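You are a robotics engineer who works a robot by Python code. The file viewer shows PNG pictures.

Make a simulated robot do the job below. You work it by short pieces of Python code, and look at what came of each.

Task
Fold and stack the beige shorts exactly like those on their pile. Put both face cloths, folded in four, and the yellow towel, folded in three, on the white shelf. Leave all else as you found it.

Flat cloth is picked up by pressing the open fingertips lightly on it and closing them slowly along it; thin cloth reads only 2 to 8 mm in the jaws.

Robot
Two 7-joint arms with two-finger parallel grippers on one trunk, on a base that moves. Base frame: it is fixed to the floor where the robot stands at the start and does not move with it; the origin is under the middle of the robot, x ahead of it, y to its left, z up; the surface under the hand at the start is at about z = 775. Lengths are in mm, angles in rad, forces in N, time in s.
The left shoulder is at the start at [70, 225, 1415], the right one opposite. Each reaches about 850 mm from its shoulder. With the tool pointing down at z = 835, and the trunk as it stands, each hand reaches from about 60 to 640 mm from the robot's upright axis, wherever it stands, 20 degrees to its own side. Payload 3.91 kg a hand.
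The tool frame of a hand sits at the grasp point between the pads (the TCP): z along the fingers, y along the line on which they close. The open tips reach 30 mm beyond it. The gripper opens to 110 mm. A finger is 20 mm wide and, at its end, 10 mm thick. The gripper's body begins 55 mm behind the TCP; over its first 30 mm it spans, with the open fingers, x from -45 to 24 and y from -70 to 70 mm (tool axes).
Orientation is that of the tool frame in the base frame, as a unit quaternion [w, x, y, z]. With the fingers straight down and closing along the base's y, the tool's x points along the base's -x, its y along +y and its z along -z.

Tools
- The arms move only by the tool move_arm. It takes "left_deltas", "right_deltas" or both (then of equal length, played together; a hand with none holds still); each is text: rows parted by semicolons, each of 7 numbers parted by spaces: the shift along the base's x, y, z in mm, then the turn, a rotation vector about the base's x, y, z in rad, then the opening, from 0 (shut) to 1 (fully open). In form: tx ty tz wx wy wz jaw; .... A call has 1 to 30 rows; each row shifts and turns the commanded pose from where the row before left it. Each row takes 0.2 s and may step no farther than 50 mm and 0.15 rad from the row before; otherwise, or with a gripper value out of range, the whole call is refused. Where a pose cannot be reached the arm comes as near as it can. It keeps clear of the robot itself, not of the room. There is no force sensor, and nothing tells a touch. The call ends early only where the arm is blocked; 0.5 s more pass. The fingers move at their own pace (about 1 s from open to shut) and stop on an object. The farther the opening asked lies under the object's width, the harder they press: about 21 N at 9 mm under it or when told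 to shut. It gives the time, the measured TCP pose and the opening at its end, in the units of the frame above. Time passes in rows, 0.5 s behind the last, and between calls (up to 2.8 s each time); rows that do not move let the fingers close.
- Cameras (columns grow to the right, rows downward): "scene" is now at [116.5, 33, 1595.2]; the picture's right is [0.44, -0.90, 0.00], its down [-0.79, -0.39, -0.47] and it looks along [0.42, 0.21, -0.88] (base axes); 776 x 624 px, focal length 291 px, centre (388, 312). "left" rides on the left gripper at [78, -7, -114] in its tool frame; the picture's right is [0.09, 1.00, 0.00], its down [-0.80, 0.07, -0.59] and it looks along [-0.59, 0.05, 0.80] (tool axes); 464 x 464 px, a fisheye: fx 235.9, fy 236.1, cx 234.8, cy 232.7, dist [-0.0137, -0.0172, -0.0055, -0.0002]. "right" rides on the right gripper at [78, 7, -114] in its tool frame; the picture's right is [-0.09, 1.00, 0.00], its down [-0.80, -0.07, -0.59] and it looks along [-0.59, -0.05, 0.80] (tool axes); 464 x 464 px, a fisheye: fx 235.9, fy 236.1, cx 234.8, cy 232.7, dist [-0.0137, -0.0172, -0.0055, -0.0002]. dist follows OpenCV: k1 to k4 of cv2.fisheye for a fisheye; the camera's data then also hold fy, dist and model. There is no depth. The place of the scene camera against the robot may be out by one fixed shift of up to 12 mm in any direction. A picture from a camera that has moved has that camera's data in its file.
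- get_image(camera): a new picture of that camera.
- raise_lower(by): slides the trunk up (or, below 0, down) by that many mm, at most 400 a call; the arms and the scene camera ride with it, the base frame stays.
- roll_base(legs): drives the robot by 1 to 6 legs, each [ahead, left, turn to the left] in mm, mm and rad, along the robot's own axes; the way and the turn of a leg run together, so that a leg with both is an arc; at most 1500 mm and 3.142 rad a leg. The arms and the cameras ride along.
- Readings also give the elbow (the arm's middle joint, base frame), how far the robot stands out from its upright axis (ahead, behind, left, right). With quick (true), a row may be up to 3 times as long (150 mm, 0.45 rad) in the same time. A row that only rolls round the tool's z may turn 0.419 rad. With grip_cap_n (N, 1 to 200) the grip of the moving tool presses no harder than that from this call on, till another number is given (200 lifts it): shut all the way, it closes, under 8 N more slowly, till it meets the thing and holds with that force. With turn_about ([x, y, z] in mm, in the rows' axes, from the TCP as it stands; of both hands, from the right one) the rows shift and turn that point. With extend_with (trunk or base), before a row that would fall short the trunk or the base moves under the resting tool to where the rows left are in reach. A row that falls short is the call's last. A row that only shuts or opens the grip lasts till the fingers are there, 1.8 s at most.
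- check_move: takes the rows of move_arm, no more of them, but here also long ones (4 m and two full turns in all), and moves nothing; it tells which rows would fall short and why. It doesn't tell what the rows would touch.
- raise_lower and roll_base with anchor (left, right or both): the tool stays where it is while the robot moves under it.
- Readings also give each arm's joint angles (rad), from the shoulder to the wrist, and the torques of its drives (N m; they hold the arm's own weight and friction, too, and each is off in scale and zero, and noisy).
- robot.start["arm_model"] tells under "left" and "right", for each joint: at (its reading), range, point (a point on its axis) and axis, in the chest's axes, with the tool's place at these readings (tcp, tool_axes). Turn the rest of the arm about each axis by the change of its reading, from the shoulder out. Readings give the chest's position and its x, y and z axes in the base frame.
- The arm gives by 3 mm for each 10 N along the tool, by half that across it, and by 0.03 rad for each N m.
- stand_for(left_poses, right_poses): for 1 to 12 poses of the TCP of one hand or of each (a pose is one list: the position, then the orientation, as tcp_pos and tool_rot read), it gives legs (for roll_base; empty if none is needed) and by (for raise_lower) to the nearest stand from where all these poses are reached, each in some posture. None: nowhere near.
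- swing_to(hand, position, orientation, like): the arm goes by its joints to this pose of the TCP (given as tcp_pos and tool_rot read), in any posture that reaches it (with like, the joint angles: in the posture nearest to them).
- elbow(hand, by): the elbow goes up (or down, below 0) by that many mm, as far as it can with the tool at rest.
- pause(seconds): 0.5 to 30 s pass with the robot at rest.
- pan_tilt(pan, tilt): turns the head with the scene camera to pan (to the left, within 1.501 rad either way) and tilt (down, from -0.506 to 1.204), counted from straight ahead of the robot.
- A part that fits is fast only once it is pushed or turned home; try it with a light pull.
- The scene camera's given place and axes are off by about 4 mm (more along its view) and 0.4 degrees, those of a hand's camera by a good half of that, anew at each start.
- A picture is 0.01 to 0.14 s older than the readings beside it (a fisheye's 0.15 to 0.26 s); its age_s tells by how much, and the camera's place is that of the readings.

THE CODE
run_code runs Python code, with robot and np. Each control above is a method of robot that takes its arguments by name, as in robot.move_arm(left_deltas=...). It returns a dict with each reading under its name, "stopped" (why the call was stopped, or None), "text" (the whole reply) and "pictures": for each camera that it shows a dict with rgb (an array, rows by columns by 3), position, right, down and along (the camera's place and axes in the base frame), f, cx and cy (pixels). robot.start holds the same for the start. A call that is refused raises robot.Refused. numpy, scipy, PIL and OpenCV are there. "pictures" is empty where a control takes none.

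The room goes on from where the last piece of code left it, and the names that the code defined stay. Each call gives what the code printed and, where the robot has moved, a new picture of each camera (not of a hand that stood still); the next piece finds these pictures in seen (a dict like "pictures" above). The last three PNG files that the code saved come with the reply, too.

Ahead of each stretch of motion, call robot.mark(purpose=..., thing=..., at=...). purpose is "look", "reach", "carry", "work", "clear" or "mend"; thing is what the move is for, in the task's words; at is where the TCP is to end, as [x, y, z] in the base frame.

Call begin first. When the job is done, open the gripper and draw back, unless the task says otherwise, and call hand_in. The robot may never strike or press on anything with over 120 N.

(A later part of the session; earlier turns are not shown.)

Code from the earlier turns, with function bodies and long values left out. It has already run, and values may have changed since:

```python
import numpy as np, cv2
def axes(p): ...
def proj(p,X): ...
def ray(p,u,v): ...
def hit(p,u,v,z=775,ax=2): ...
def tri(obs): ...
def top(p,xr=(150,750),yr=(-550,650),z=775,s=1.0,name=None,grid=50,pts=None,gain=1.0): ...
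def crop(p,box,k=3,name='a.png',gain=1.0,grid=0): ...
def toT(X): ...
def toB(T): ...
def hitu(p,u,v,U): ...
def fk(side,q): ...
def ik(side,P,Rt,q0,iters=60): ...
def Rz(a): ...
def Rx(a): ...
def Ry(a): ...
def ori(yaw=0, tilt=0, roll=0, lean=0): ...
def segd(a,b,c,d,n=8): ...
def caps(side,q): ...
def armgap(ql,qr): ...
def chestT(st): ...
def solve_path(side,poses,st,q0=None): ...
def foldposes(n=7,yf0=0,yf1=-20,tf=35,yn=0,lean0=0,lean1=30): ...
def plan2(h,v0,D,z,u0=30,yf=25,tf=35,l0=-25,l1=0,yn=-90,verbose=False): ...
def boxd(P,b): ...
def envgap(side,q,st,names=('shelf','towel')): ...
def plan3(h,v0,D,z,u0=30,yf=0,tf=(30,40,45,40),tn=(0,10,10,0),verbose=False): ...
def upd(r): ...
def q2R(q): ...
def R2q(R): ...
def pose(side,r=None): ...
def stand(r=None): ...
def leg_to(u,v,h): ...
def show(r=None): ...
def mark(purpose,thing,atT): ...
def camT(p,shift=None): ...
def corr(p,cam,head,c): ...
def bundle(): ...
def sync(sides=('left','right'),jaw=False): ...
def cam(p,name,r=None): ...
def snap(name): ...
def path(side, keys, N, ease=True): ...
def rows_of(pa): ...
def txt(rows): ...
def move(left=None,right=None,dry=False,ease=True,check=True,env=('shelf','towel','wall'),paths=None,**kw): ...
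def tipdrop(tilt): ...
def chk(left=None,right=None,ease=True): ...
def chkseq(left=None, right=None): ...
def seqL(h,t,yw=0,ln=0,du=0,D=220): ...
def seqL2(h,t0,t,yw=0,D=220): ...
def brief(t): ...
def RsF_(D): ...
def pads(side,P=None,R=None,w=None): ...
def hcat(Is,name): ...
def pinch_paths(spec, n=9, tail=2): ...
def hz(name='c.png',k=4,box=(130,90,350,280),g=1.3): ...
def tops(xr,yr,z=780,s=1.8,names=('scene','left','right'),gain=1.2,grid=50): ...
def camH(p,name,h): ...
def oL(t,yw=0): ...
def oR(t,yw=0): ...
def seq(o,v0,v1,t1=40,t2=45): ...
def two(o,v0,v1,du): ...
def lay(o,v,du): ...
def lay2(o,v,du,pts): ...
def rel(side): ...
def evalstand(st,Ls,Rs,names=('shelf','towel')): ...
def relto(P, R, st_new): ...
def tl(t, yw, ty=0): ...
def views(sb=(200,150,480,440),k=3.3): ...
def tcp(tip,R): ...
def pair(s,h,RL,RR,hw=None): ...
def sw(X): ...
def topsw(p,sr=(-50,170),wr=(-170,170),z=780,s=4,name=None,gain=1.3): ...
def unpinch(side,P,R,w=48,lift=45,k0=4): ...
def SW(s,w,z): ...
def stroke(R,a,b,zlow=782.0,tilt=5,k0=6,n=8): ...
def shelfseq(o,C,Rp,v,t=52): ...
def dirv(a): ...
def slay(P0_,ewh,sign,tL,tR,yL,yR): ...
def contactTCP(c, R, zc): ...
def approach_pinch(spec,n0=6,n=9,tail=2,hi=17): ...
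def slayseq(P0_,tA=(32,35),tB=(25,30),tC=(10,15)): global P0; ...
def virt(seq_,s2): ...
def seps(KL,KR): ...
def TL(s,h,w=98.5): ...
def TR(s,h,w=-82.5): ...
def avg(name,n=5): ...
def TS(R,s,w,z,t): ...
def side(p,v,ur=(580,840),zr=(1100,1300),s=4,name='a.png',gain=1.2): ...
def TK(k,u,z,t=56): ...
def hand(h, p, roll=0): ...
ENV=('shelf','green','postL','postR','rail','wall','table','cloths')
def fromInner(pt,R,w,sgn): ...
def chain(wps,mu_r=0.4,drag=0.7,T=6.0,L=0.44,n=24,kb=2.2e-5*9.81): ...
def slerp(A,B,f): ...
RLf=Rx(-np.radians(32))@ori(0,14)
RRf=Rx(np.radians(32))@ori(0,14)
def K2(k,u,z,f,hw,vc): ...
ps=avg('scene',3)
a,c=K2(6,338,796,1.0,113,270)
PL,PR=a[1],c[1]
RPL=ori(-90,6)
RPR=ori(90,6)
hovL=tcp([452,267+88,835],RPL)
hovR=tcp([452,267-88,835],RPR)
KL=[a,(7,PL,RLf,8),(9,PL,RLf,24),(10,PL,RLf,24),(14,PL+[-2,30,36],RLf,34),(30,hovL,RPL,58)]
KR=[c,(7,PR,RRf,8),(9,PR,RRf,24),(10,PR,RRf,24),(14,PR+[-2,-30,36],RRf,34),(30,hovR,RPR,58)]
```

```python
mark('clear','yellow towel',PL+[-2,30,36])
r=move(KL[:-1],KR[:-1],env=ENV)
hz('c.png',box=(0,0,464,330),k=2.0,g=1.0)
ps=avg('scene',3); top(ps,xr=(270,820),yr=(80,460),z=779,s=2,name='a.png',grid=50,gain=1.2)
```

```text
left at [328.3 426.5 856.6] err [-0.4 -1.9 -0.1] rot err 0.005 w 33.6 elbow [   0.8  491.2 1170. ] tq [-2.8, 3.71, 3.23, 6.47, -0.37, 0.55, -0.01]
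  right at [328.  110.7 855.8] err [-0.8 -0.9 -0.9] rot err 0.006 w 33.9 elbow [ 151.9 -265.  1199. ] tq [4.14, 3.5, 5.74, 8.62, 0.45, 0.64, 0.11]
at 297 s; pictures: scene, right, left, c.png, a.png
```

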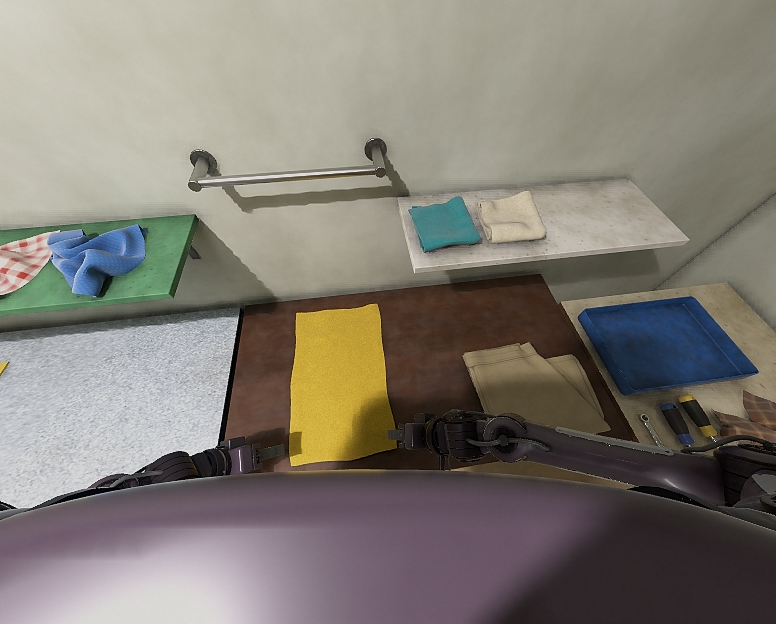

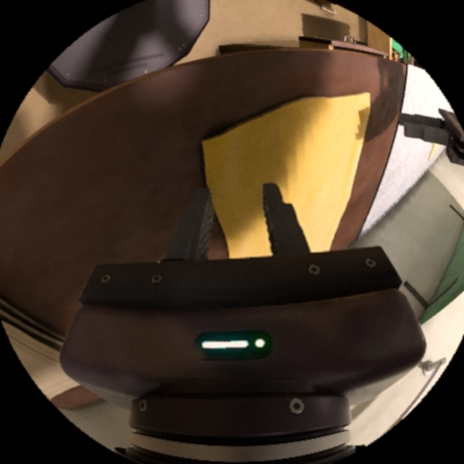

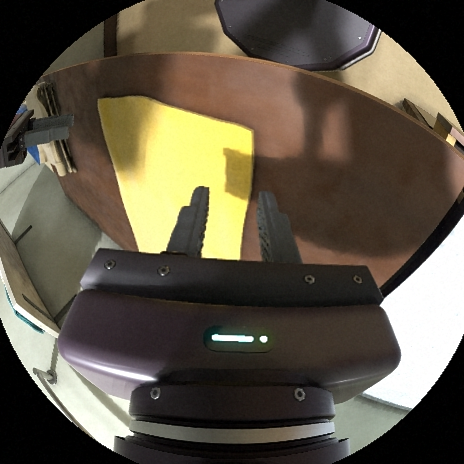

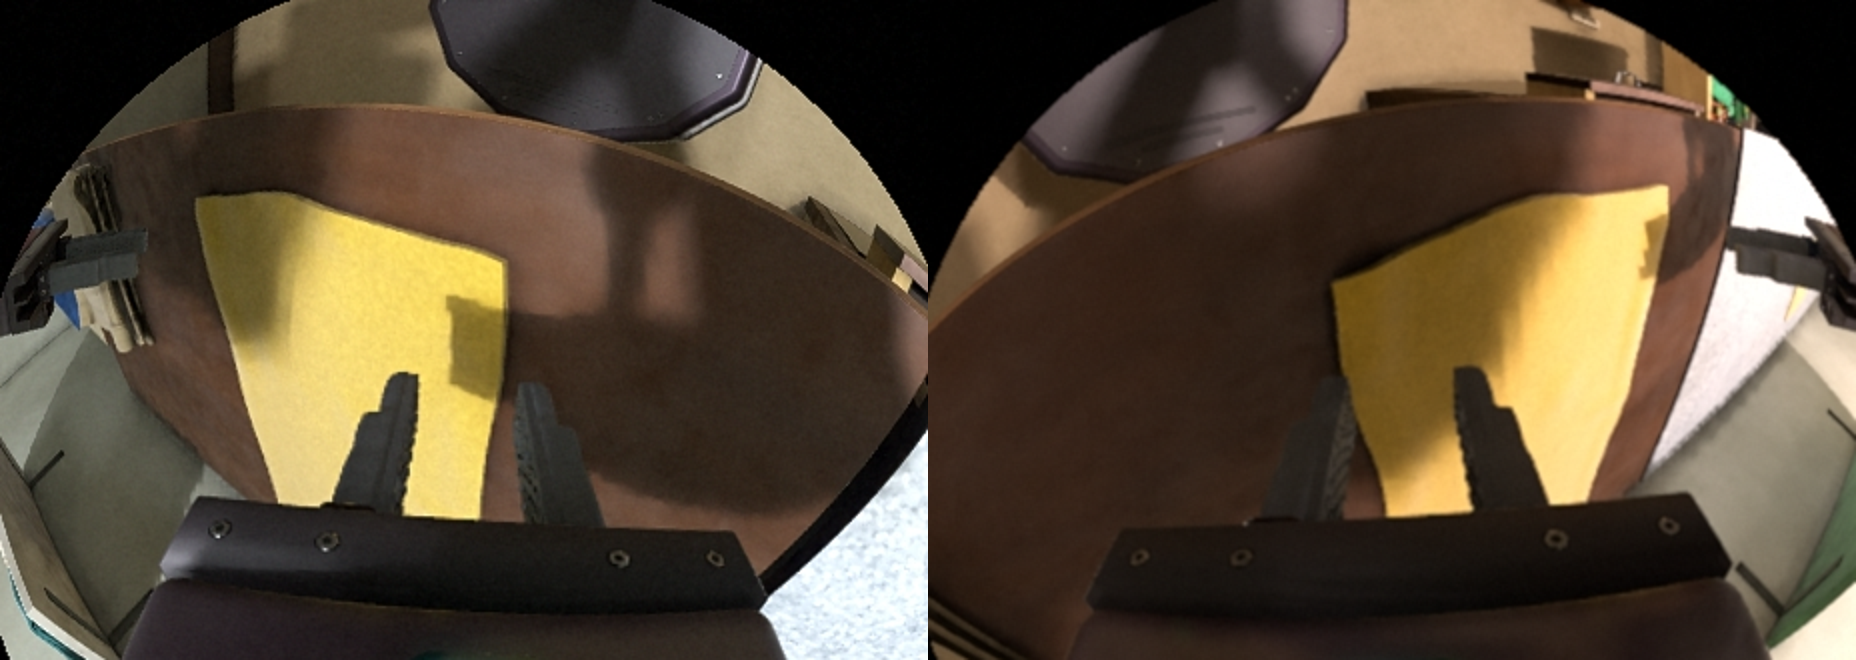

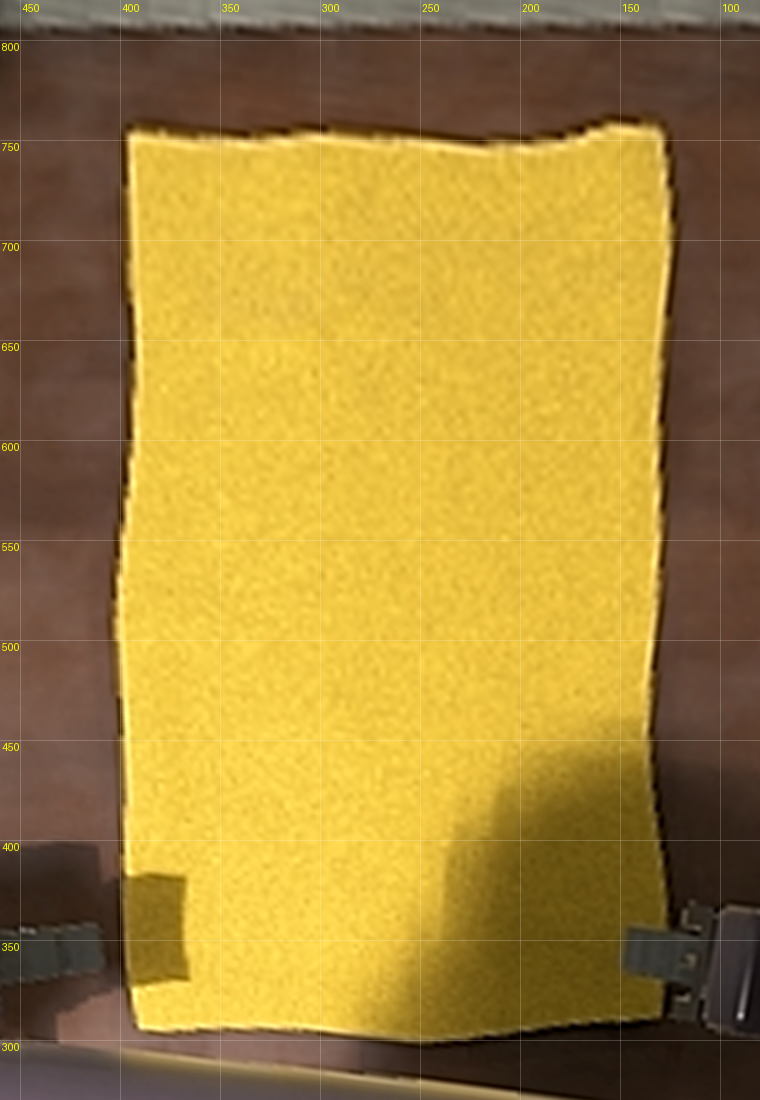

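```python
VT=-402; hw=88
def shelfpair(u,z,t,yw=0,vt=None):
    vt=VT if vt is None else vt
    return (tcp([u,vt+hw,z],oL(t,yw)),oL(t,yw)),(tcp([u,vt-hw,z],oR(t,yw)),oR(t,yw))
for s2 in [(78,-190,-20,1440),(78,-190,-12,1440),(60,-190,-25,1440),(78,-170,-20,1400)]:
  for t0 in (50,65):
    pre=[(relto(tcp([500,-402+hw,1200],oL(30)),oL(30),s2[:3])),(relto(tcp([500,-402-hw,1200],oR(30)),oR(30),s2[:3]))]
    sq=[shelfpair(520,1200,30),shelfpair(560,1430,t0),shelfpair(640,1405,t0),shelfpair(795,1270,55),shelfpair(720,1195,52),shelfpair(652,1150,50)]
    print(s2,t0,brief(chkseq(virt([q[0] for q in sq],s2),virt([q[1] for q in sq],s2))))
print('right wall?',hit(ps,656,290,775),hit(ps,776,195,822,0), hit(ps,728,282,775))
```

```text
(78, -190, -20, 1440) 50 ok
(78, -190, -20, 1440) 65 ok
(78, -190, -12, 1440) 50 ok
(78, -190, -12, 1440) 65 ok
(60, -190, -25, 1440) 50 ok
(60, -190, -25, 1440) 65 ok
(78, -170, -20, 1400) 50 ok
(78, -170, -20, 1400) 65 ok
right wall? [ 689.1 -838.9  775. ] [  822.  -1110.   1032.6] [  689.  -1115.9   775. ]
at 297 s; pictures: scene
```

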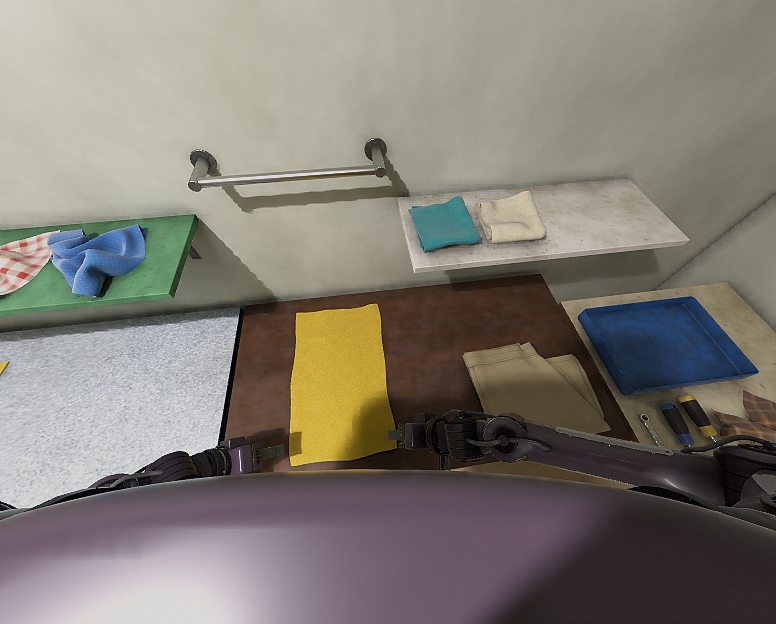

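```python
pl,pr=snap('left'),snap('right')
print(hit(pl,253.5,130.5,779),hit(pl,98,99,779),hit(pr,202,141.5,779),hit(pr,370,93,779))
RPL=ori(-90,4); RPR=ori(90,4); wP=58
def PT(u,v,R,t=4): p=np.array([u,v,0.])-30*R[:,2]; p[2]=775.3+tipdrop(t); return p
PtL=PT(447.5,267.5+88,RPL); PtR=PT(448.5,267.5-88,RPR)
mark('reach','yellow towel',PtL)
r=move([(18,PtL+[0,0,26],RPL,wP)],[(18,PtR+[0,0,26],RPR,wP)],env=('shelf','green'))
pa=approach_pinch({'left':(PtL,RPL,wP,np.zeros(3)),'right':(PtR,RPR,wP,np.zeros(3))},n0=4,n=10,hi=12)
r=move(paths=pa)
hz('c.png',box=(0,0,464,330),k=2.0,g=1.0)
```

```text
[304.8 393.5 779. ] [313.4 136.  779. ] [313.4 130.3 779. ] [307.8 393.8 779. ]
  left at [446.9 356.4 831.5] err [-0.6 -1.1 -0.4] rot err 0.003 w 58.1 elbow [ 193.5  543.6 1135. ] tq [6.29, 3.83, 3.69, 6.53, -0.02, 0.09, -0.02]
  right at [448.3 176.4 831.7] err [-0.2 -1.  -0.2] rot err 0.006 w 57.7 elbow [ 346.6  -89.6 1211. ] tq [11.39, -2.58, 8.51, 4.91, 0.15, 0.01, 0.1]
  left at [448.5 356.  808.8] err [ 1.  -1.6  2.9] rot err 0.002 w 5.9 elbow [ 198.6  543.8 1135. ] tq [3.89, 3.22, 1.95, 3.86, -0.15, 0.16, -0.02]
  right at [448.9 177.7 808.5] err [0.4 0.3 2.6] rot err 0.007 w 8.0 elbow [ 341.9  -80.8 1203. ] tq [8.79, -1.8, 5.38, 2.94, 0.05, -0.1, 0.09]
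at 311 s; pictures: scene, right, left, c.png
```

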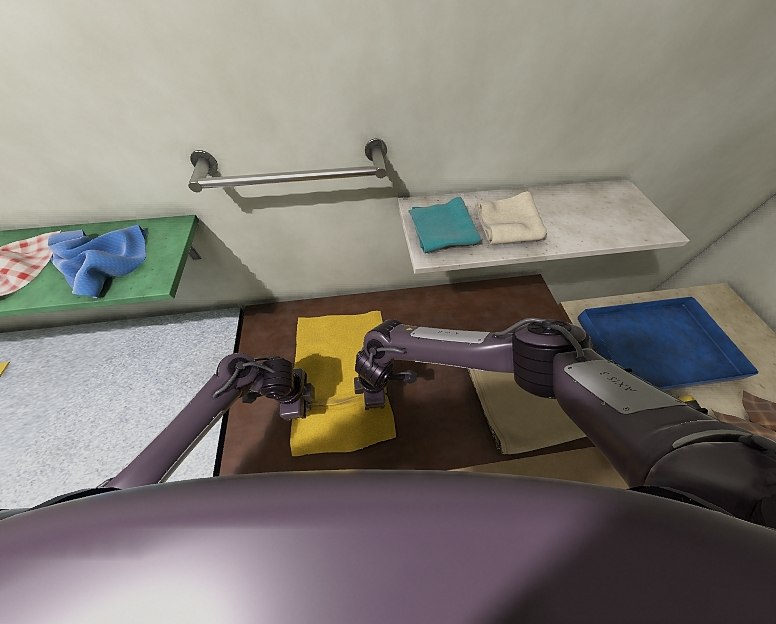

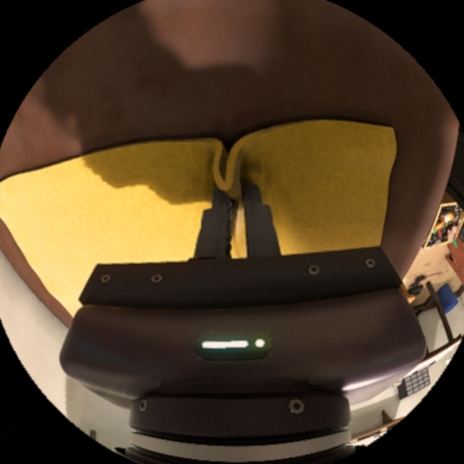

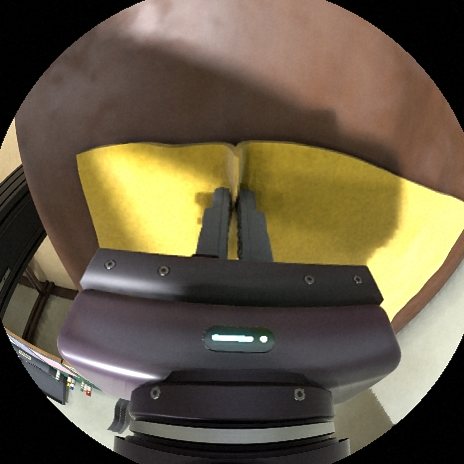

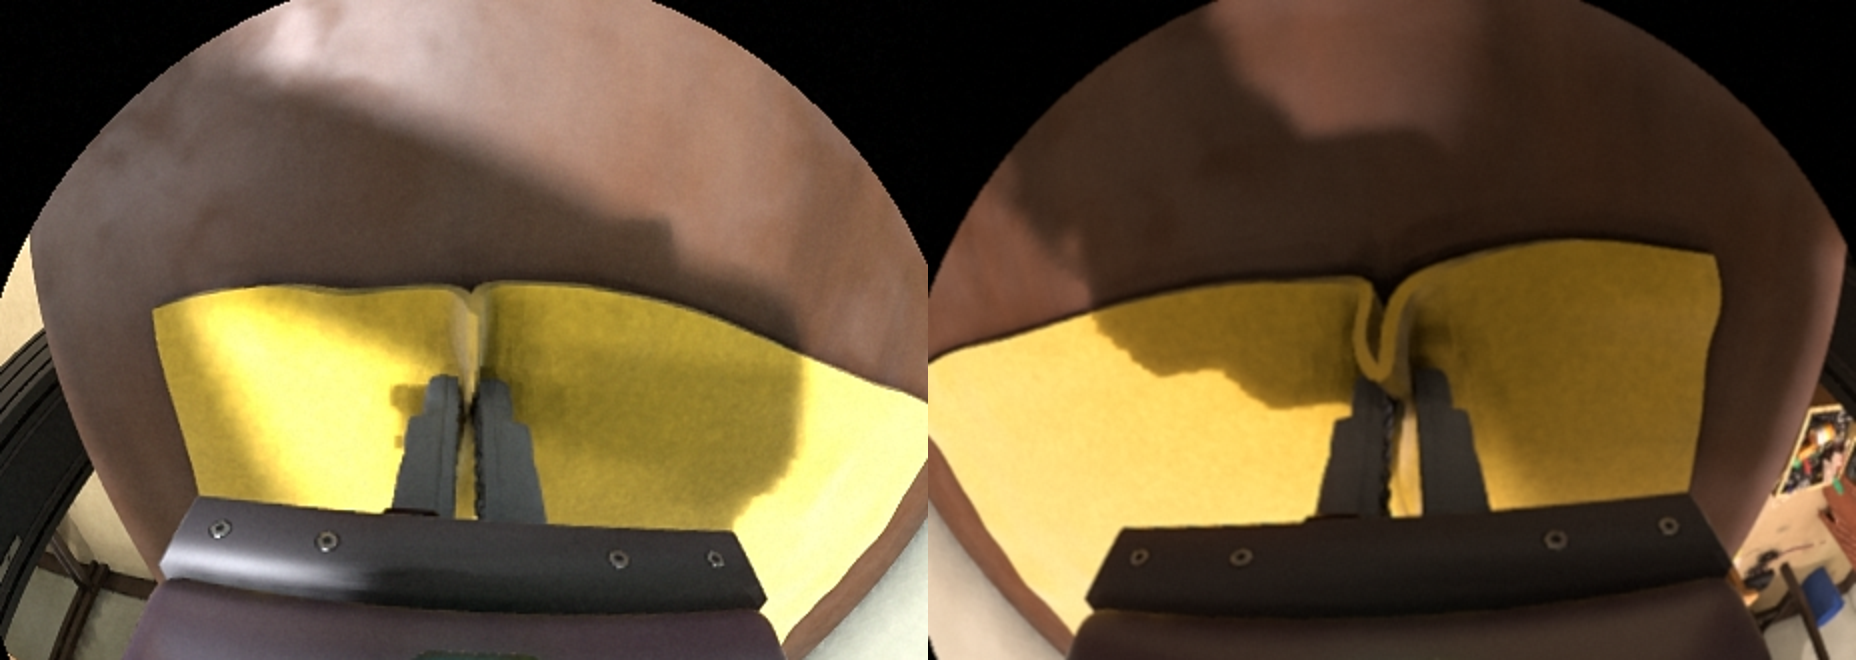

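```python
stN=(72,-165,-18); hw=87.5
a,c=shelfpair(480,1290,42,vt=-370); aL=relto(a[0],a[1],stN); aR=relto(c[0],c[1],stN); print(aL[0],aR[0])
m1=shelfpair(470,900,8,vt=267); m2=shelfpair(505,1090,22,vt=250)
KL=[(7,m1[0][0],m1[0][1],0),(14,m2[0][0],m2[0][1],0),(25,aL[0],aL[1],0)]
KR=[(7,m1[1][0],m1[1][1],0),(14,m2[1][0],m2[1][1],0),(25,aR[0],aR[1],0)]
move(KL,KR,dry=True,env=ENV); print(seps(KL,KR))
```

```text
[ 483.   145.5 1312.3] [ 514.9  -26.5 1312.3]
left max step 33.6 0.048 rows 25
right max step 33.4 0.048 rows 25
left ik err 0.5 env {'shelf': 196, 'green': 144, 'postL': 218, 'postR': 223, 'rail': 196, 'wall': 279, 'table': -5, 'cloths': 197} q end [2.54, 0.01, -1.85, 2.11, -1.39, 0.19, 2.29]
right ik err 0.5 env {'shelf': 94, 'green': 331, 'postL': 330, 'postR': 192, 'rail': 195, 'wall': 279, 'table': -5, 'cloths': 109} q end [1.95, 1.09, -1.48, 2.35, -1.33, -0.18, 0.97]
arm gap 78
every row is in reach
[176, 176, 176, 176, 176, 176, 176, 175, 174, 174, 174, 174, 175, 175, 175, 175, 175, 175, 175, 175, 175, 175, 175, 175, 175, 175]
at 311 s; pictures: scene
```

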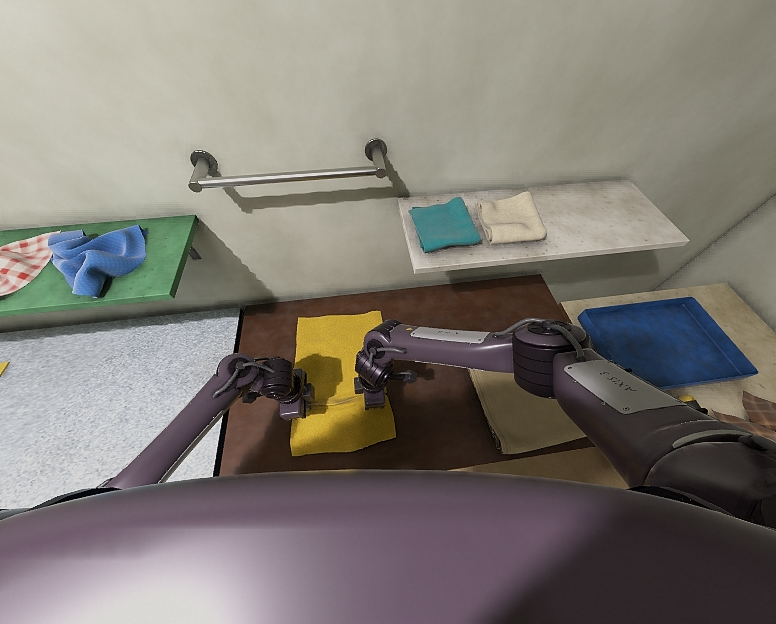

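```python
a,c=shelfpair(500,1200,38,vt=-350); aL=relto(a[0],a[1],stN); aR=relto(c[0],c[1],stN); print(aL[0],aR[0])
KL=[(7,m1[0][0],m1[0][1],0),(14,m2[0][0],m2[0][1],0),(23,aL[0],aL[1],0)]
KR=[(7,m1[1][0],m1[1][1],0),(14,m2[1][0],m2[1][1],0),(23,aR[0],aR[1],0)]
move(KL,KR,dry=True,env=ENV)
for zc in (1400,1440):
  for t0 in (50,65):
    s2=stN+(zc,)
    sq=[shelfpair(545,1400,t0),shelfpair(590,1432,t0),shelfpair(640,1405,t0),shelfpair(795,1270,55),shelfpair(720,1195,52),shelfpair(652,1150,50)]
    print(zc,t0,brief(chkseq([k[1:3] for k in KL]+virt([q[0] for q in sq],s2),[k[1:3] for k in KR]+virt([q[1] for q in sq],s2))))
```

```text
[ 500.6  169.1 1223.6] [ 532.5   -2.9 1223.6]
left max step 31.2 0.05 rows 23
right max step 31.1 0.05 rows 23
left ik err 0.5 env {'shelf': 142, 'green': 144, 'postL': 218, 'postR': 209, 'rail': 196, 'wall': 280, 'table': -5, 'cloths': 157} q end [2.28, 0.04, -1.97, 2.14, -1.36, -0.06, 2.32]
right ik err 0.5 env {'shelf': 66, 'green': 331, 'postL': 330, 'postR': 184, 'rail': 188, 'wall': 262, 'table': -5, 'cloths': 78} q end [1.71, 0.97, -1.56, 2.27, -1.23, -0.41, 0.93]
arm gap 78
every row is in reach
1400 50 ok
1400 65 ok
1440 50 ok
1440 65 ok
at 311 s; pictures: scene
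```

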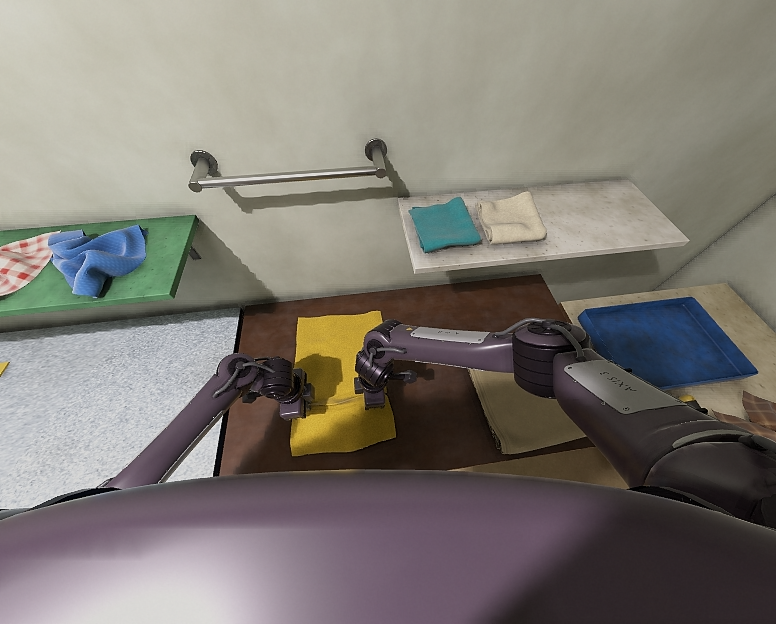

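```python
a,c=shelfpair(482,1200,38,vt=-350); aL=relto(a[0],a[1],stN); aR=relto(c[0],c[1],stN)
KL[-1]=(23,aL[0],aL[1],0); KR[-1]=(23,aR[0],aR[1],0)
mark('carry','yellow towel',tcp([652,VT+hw,1150],oL(50)))
r=move(KL,KR,env=('shelf','green','rail'))
hz('c.png',box=(0,0,464,330),k=2.0,g=1.0)
```

```text
left at [ 482.   163.8 1223.5] err [-0.9 -2.  -0.1] rot err 0.006 w 4.5 elbow [ 379.1  349.4 1614. ] tq [11.02, 4.88, 3.94, -3.57, -1.16, -0.37, 0.0]
  right at [ 514.3   -8.3 1223.1] err [-0.5 -2.1 -0.5] rot err 0.003 w 4.5 elbow [ 248.1 -298.4 1490. ] tq [9.41, -2.39, 9.86, -2.34, 0.66, -0.93, 0.04]
at 317 s; pictures: scene, right, left, c.png
```

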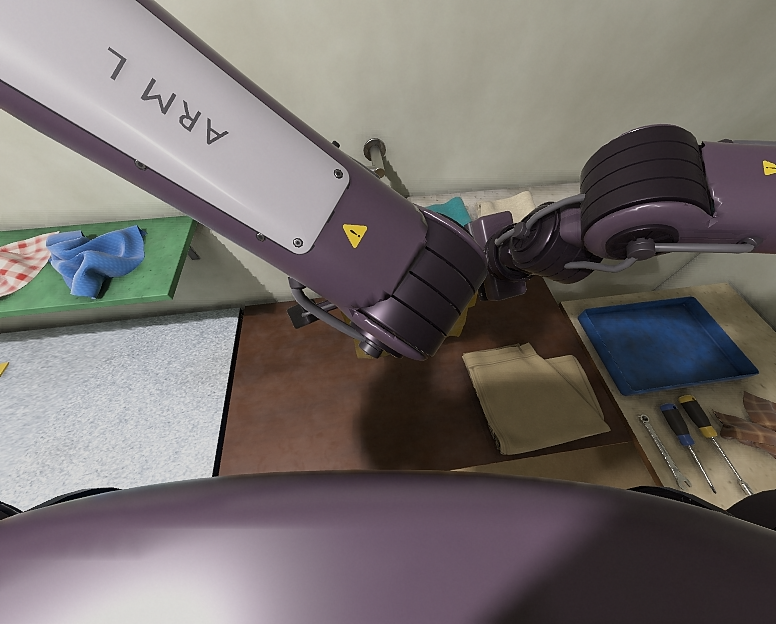

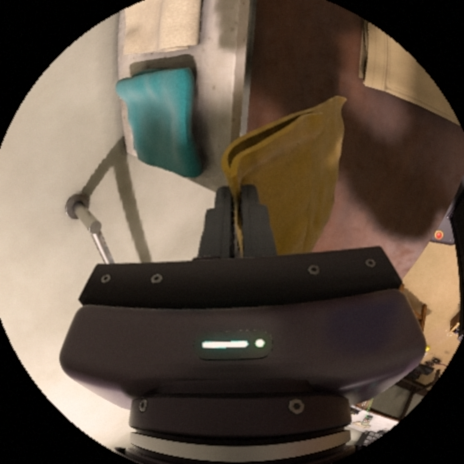

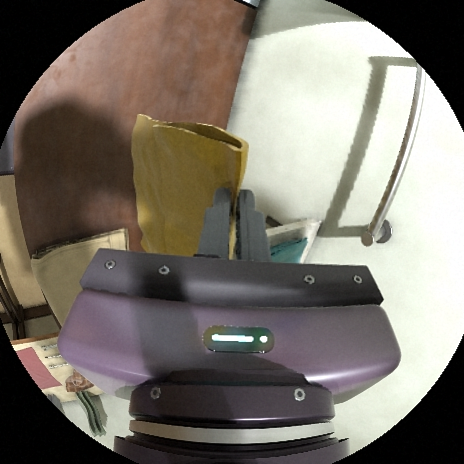

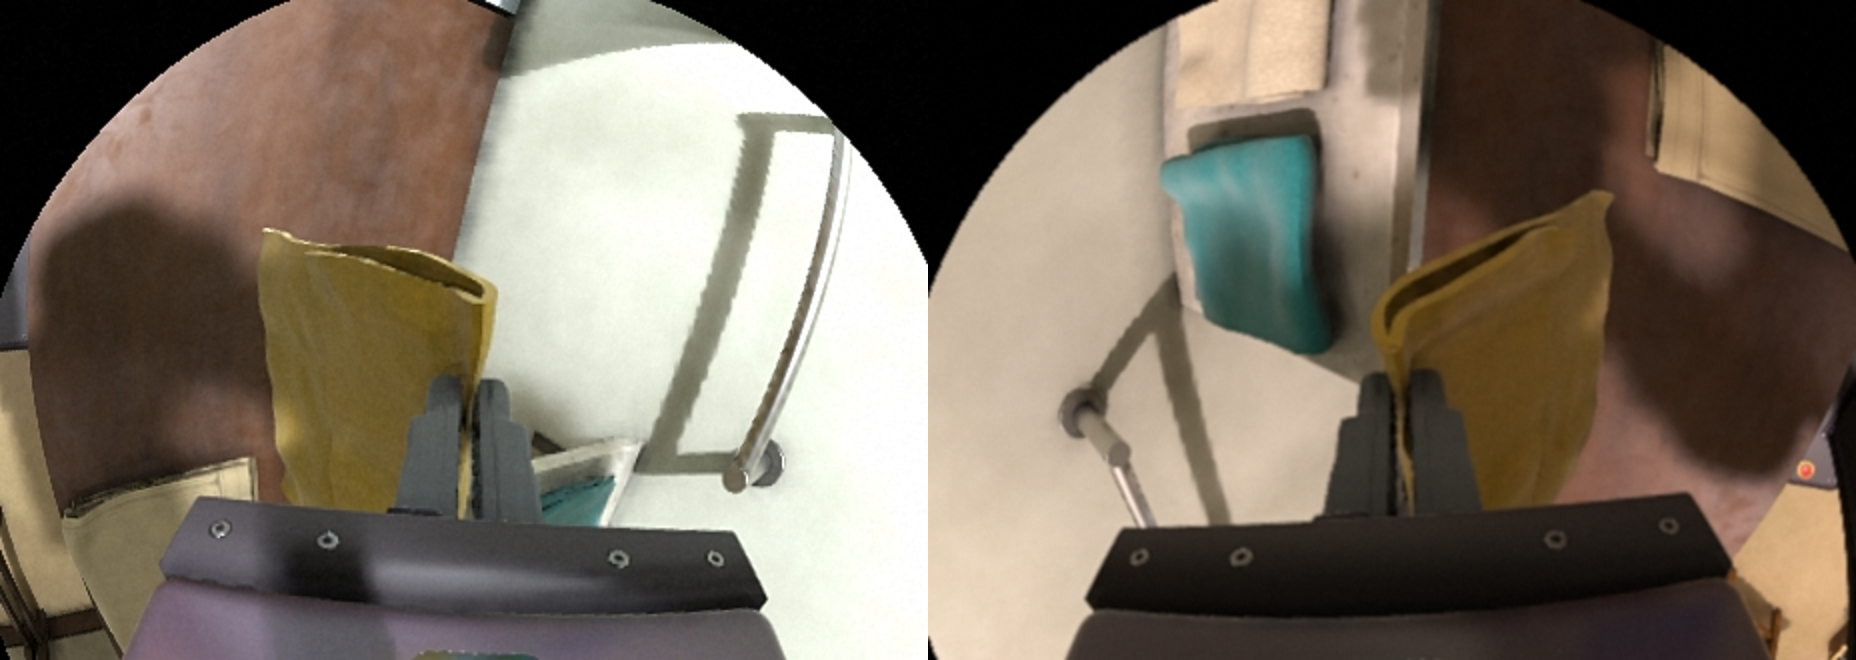

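```python
hcat([crop(avg(s,3),(190,130,290,265),7,None,gain=1.6) for s in('left','right')],'c.png')
r=robot.get_image(camera='left'); print({k:r[k] for k in r if 'width' in k or 'time' in k})
```

```text
{}
at 318 s; pictures: c.png
```

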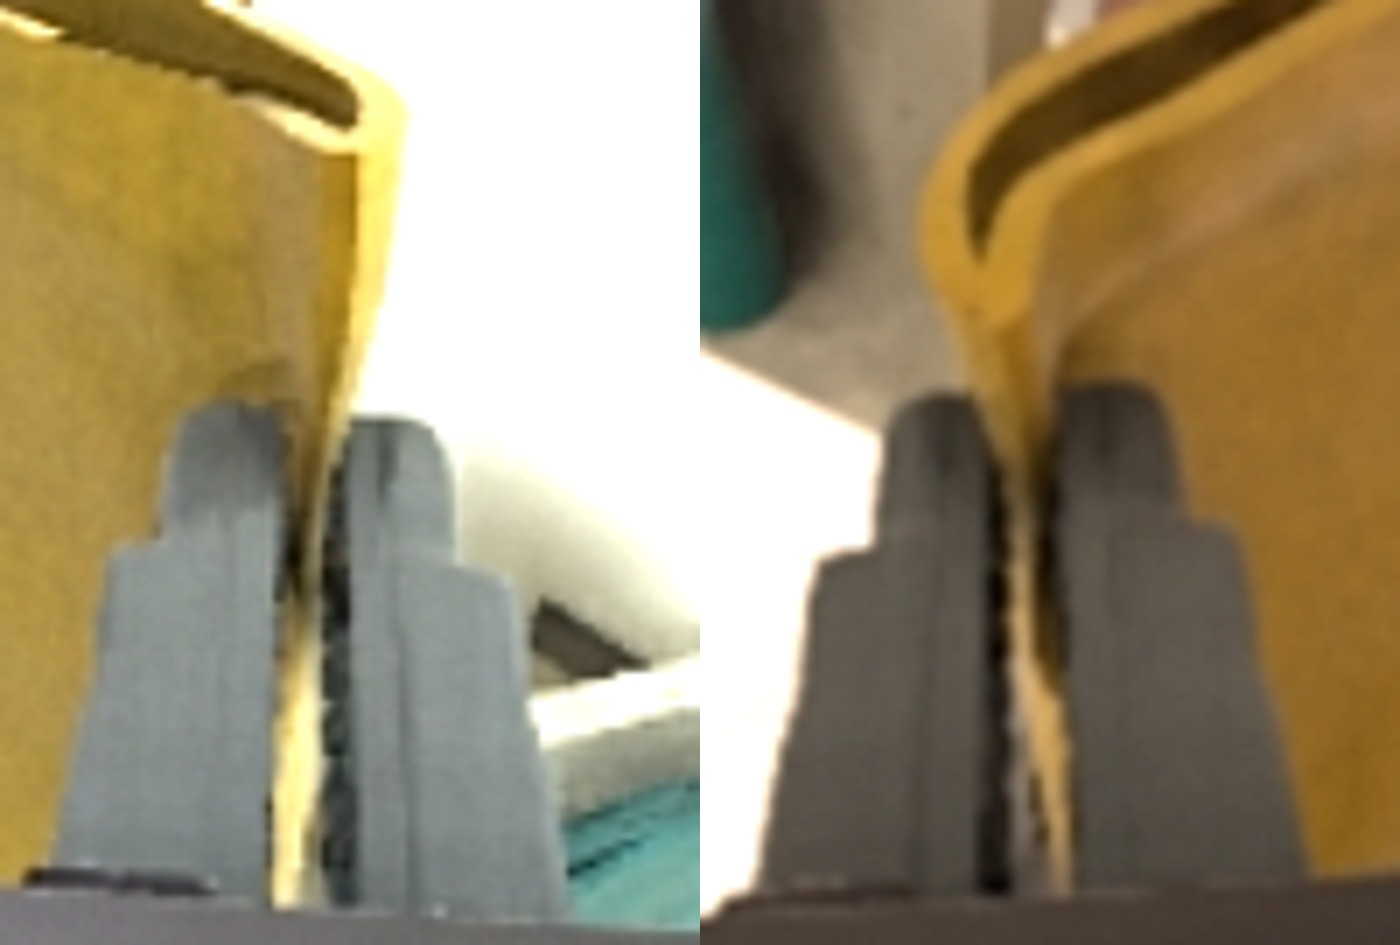

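```python
r=robot.roll_base(legs=[leg_to(*stN)]); upd(r); sync(); show()
hz('c.png',box=(0,0,464,330),k=2.0,g=1.0)
```

```text
t 321.5 stopped None stand [  75.4 -164.4  -17.6 1400.1]
  left [ 464.5 -259.9 1223.5] z [0.61, 0.0, -0.79] y [0.79, -0.0, 0.61] w 4.5 elbow [ 397.7  -58.7 1614. ] tq [10.9, 5.17, 3.66, -3.21, -1.06, -0.48, -0.08]
  right [ 465.1 -435.  1222.8] z [0.61, 0.0, -0.79] y [-0.79, -0.0, -0.61] w 4.5 elbow [ 150.6 -671.2 1489. ] tq [9.33, -2.56, 10.38, -2.26, 0.62, -0.98, 0.14]
at 322 s; pictures: scene, right, left, c.png
```

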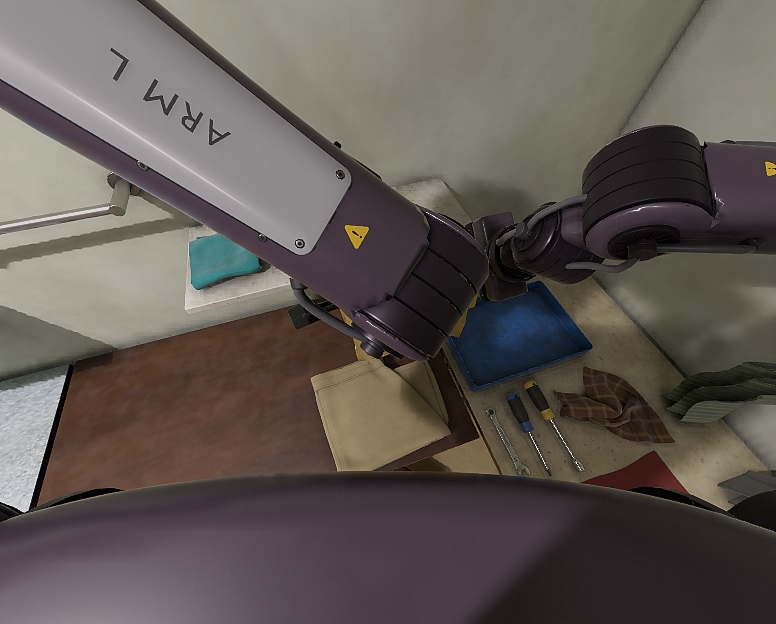

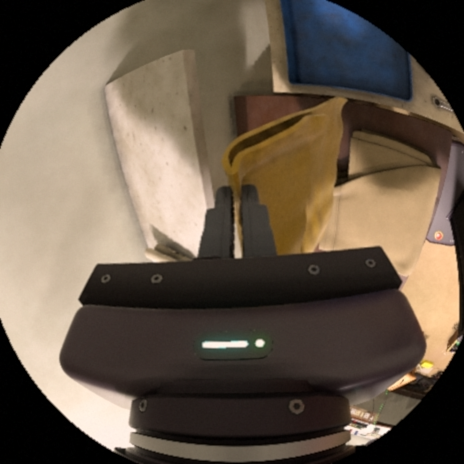

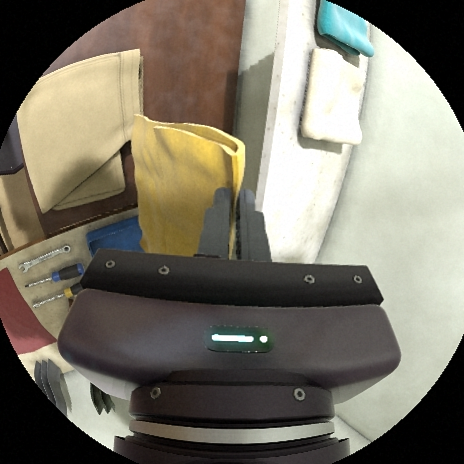

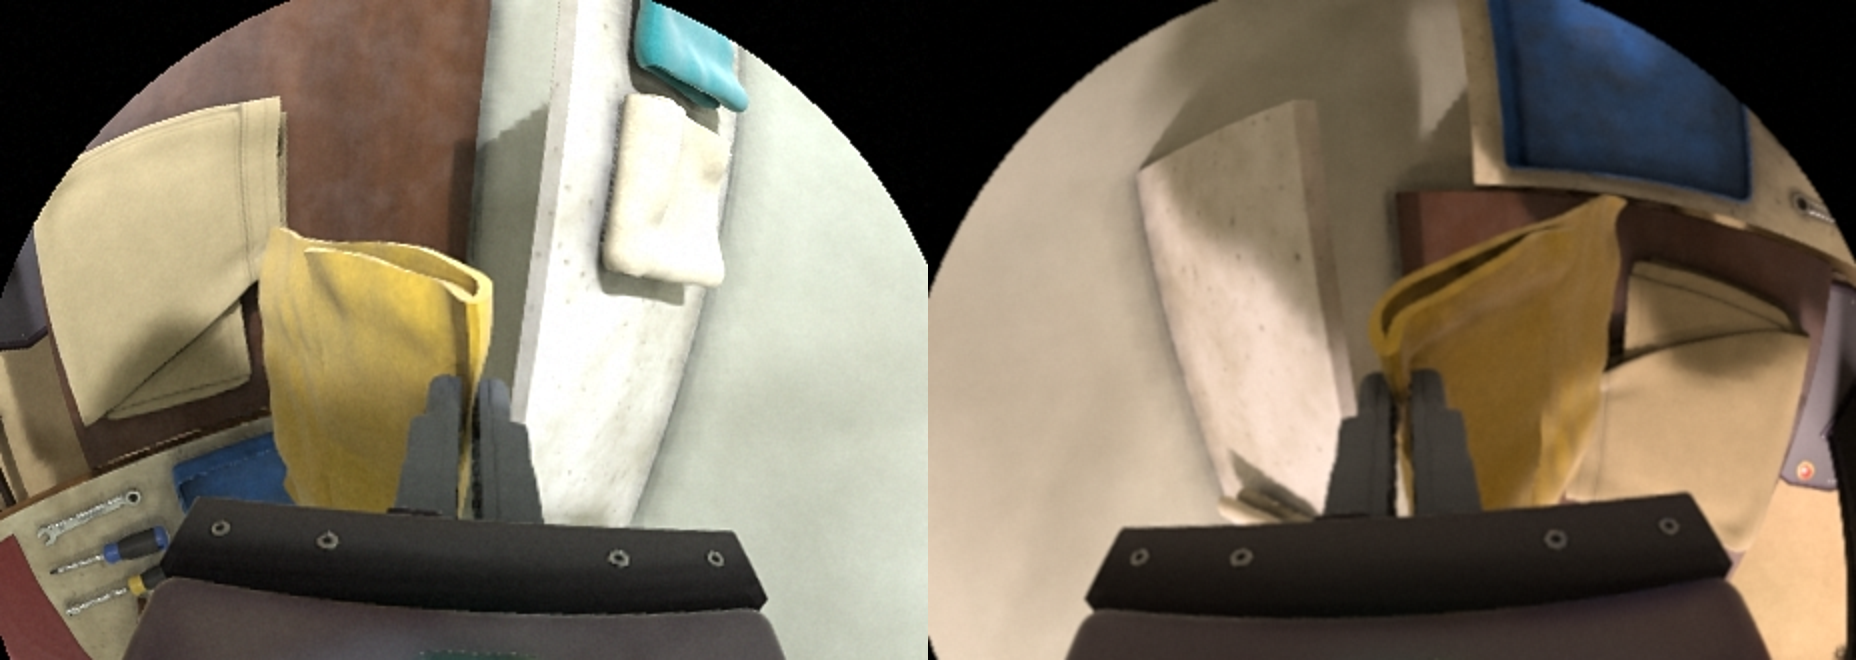

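```python
ps,pl,pr=avg('scene',3),avg('left',3),avg('right',3)
print('shelf R front',hit(pr,183,50.5,1127),'back',hit(pr,106.5,84.5,1127), 'scene back',hit(ps,441,179,1127))
print('cream',hit(pl,303,135,1135),hit(pl,355,143,1140))
crop(ps,(330,290,500,390),7,'a.png',gain=1.6,grid=10)
for z in (900,915,930): print(z,hit(pl,137,114.5,z).round(),hit(pr,346,99,z).round())
for z in (1065,1080,1095): print(z,hit(pl,153,125,z).round(),hit(pr,316,114,z).round())
```

```text
shelf R front [ 597.8 -557.7 1127. ] back [ 819.4 -557.  1127. ] scene back [ 823.7 -558.3 1127. ]
cream [ 645.7 -231.6 1135. ] [ 813.6 -243.8 1140. ]
900 [ 504. -230.  900.] [ 479. -487.  900.]
915 [ 499. -229.  915.] [ 476. -488.  915.]
930 [ 495. -227.  930.] [ 473. -489.  930.]
1065 [ 476. -224. 1065.] [ 476. -475. 1065.]
1080 [ 471. -221. 1080.] [ 471. -477. 1080.]
1095 [ 465. -218. 1095.] [ 465. -480. 1095.]
at 324 s; pictures: a.png
```

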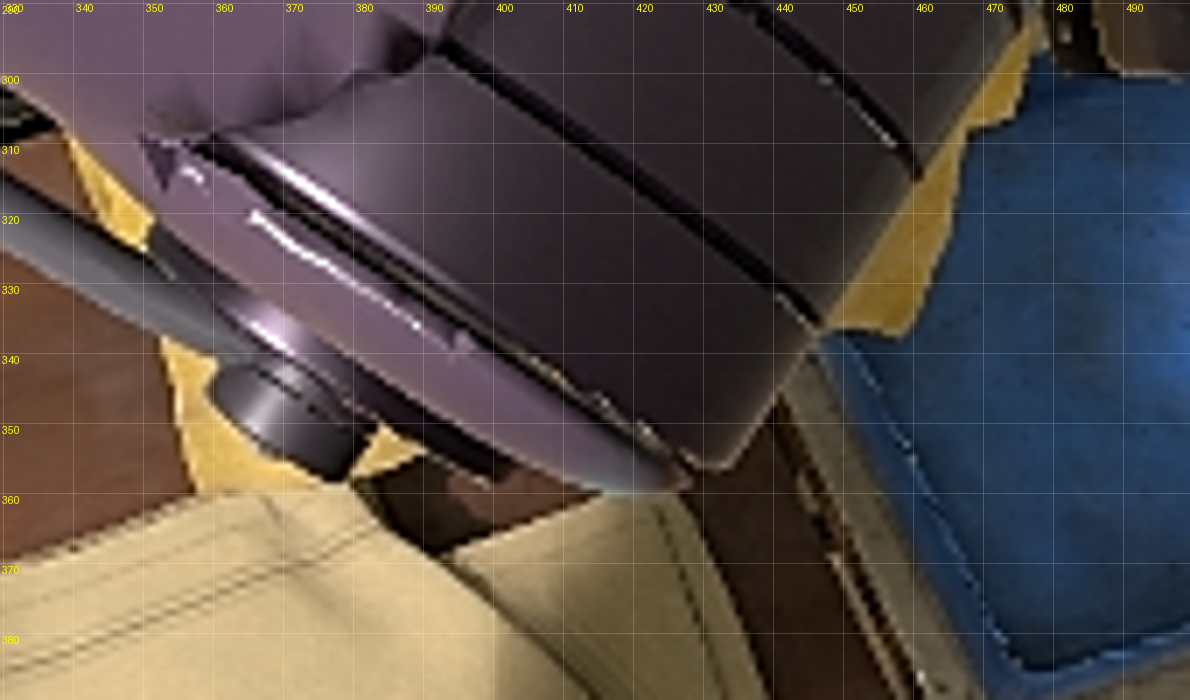

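```python
print(tri([(ps,356.5,360.5),(pl,137,114.5)]),tri([(ps,457.5,338),(pr,346,99)]))
VT=-398
def SP(k,u,z,t):
    a,c=shelfpair(u,z,t); return (k,a[0],a[1],0),(k,c[0],c[1],0)
ks=[SP(10,535,1400,52),SP(13,570,1438,55),SP(18,628,1436,55)]
KL=[k[0] for k in ks]; KR=[k[1] for k in ks]
move(KL,KR,dry=True,env=('shelf','wall','cloths')); print(seps(KL,KR))
```

```text
(array([ 502.8, -227.3,  893.8]), [4.5, 4.5]) (array([ 475.9, -488. ,  907.4]), [1.9, 1.9])
left max step 27.7 0.033 rows 18
right max step 27.8 0.033 rows 18
left ik err 0.5 env {'shelf': 127, 'wall': 187, 'cloths': 141} q end [2.56, 0.04, -1.97, 1.62, -1.43, 0.04, 1.74]
right ik err 0.5 env {'shelf': 125, 'wall': 187, 'cloths': 226} q end [2.01, 0.85, -1.41, 1.79, -1.22, -0.2, 0.66]
arm gap 79
every row is in reach
[175, 175, 175, 175, 175, 175, 175, 175, 175, 175, 175, 175, 175, 175, 175, 175, 175, 175, 175]
at 324 s; pictures: scene
```

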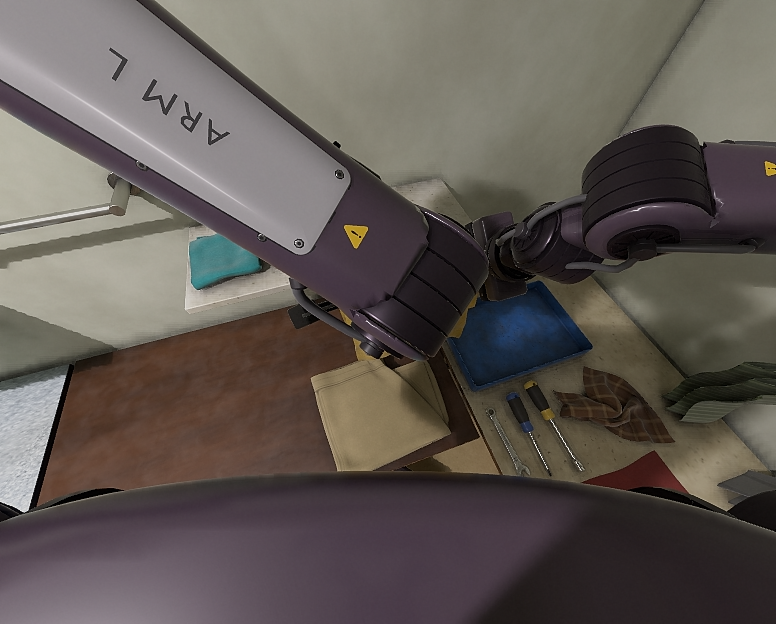

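```python
VT=-394
ks=[SP(10,530,1400,52),SP(14,562,1446,55),SP(20,614,1442,55)]
KL=[k[0] for k in ks]; KR=[k[1] for k in ks]
r=move(KL,KR,env=('shelf','wall','cloths'))
hz('c.png',box=(0,0,464,330),k=2.0,g=1.0)
```

```text
left at [ 589.9 -305.3 1458.7] err [ 0.5  1.2 -0.5] rot err 0.004 w 4.5 elbow [ 316.7  -25.5 1674. ] tq [11.35, 6.54, 2.39, -6.56, -0.52, -0.91, -0.02]
  right at [ 589.9 -480.1 1459.3] err [0.5 1.4 0.1] rot err 0.002 w 4.5 elbow [ 150.  -647.9 1543. ] tq [11.09, -2.28, 11.14, -4.48, 1.32, -1.18, 0.04]
at 329 s; pictures: scene, right, left, c.png
```

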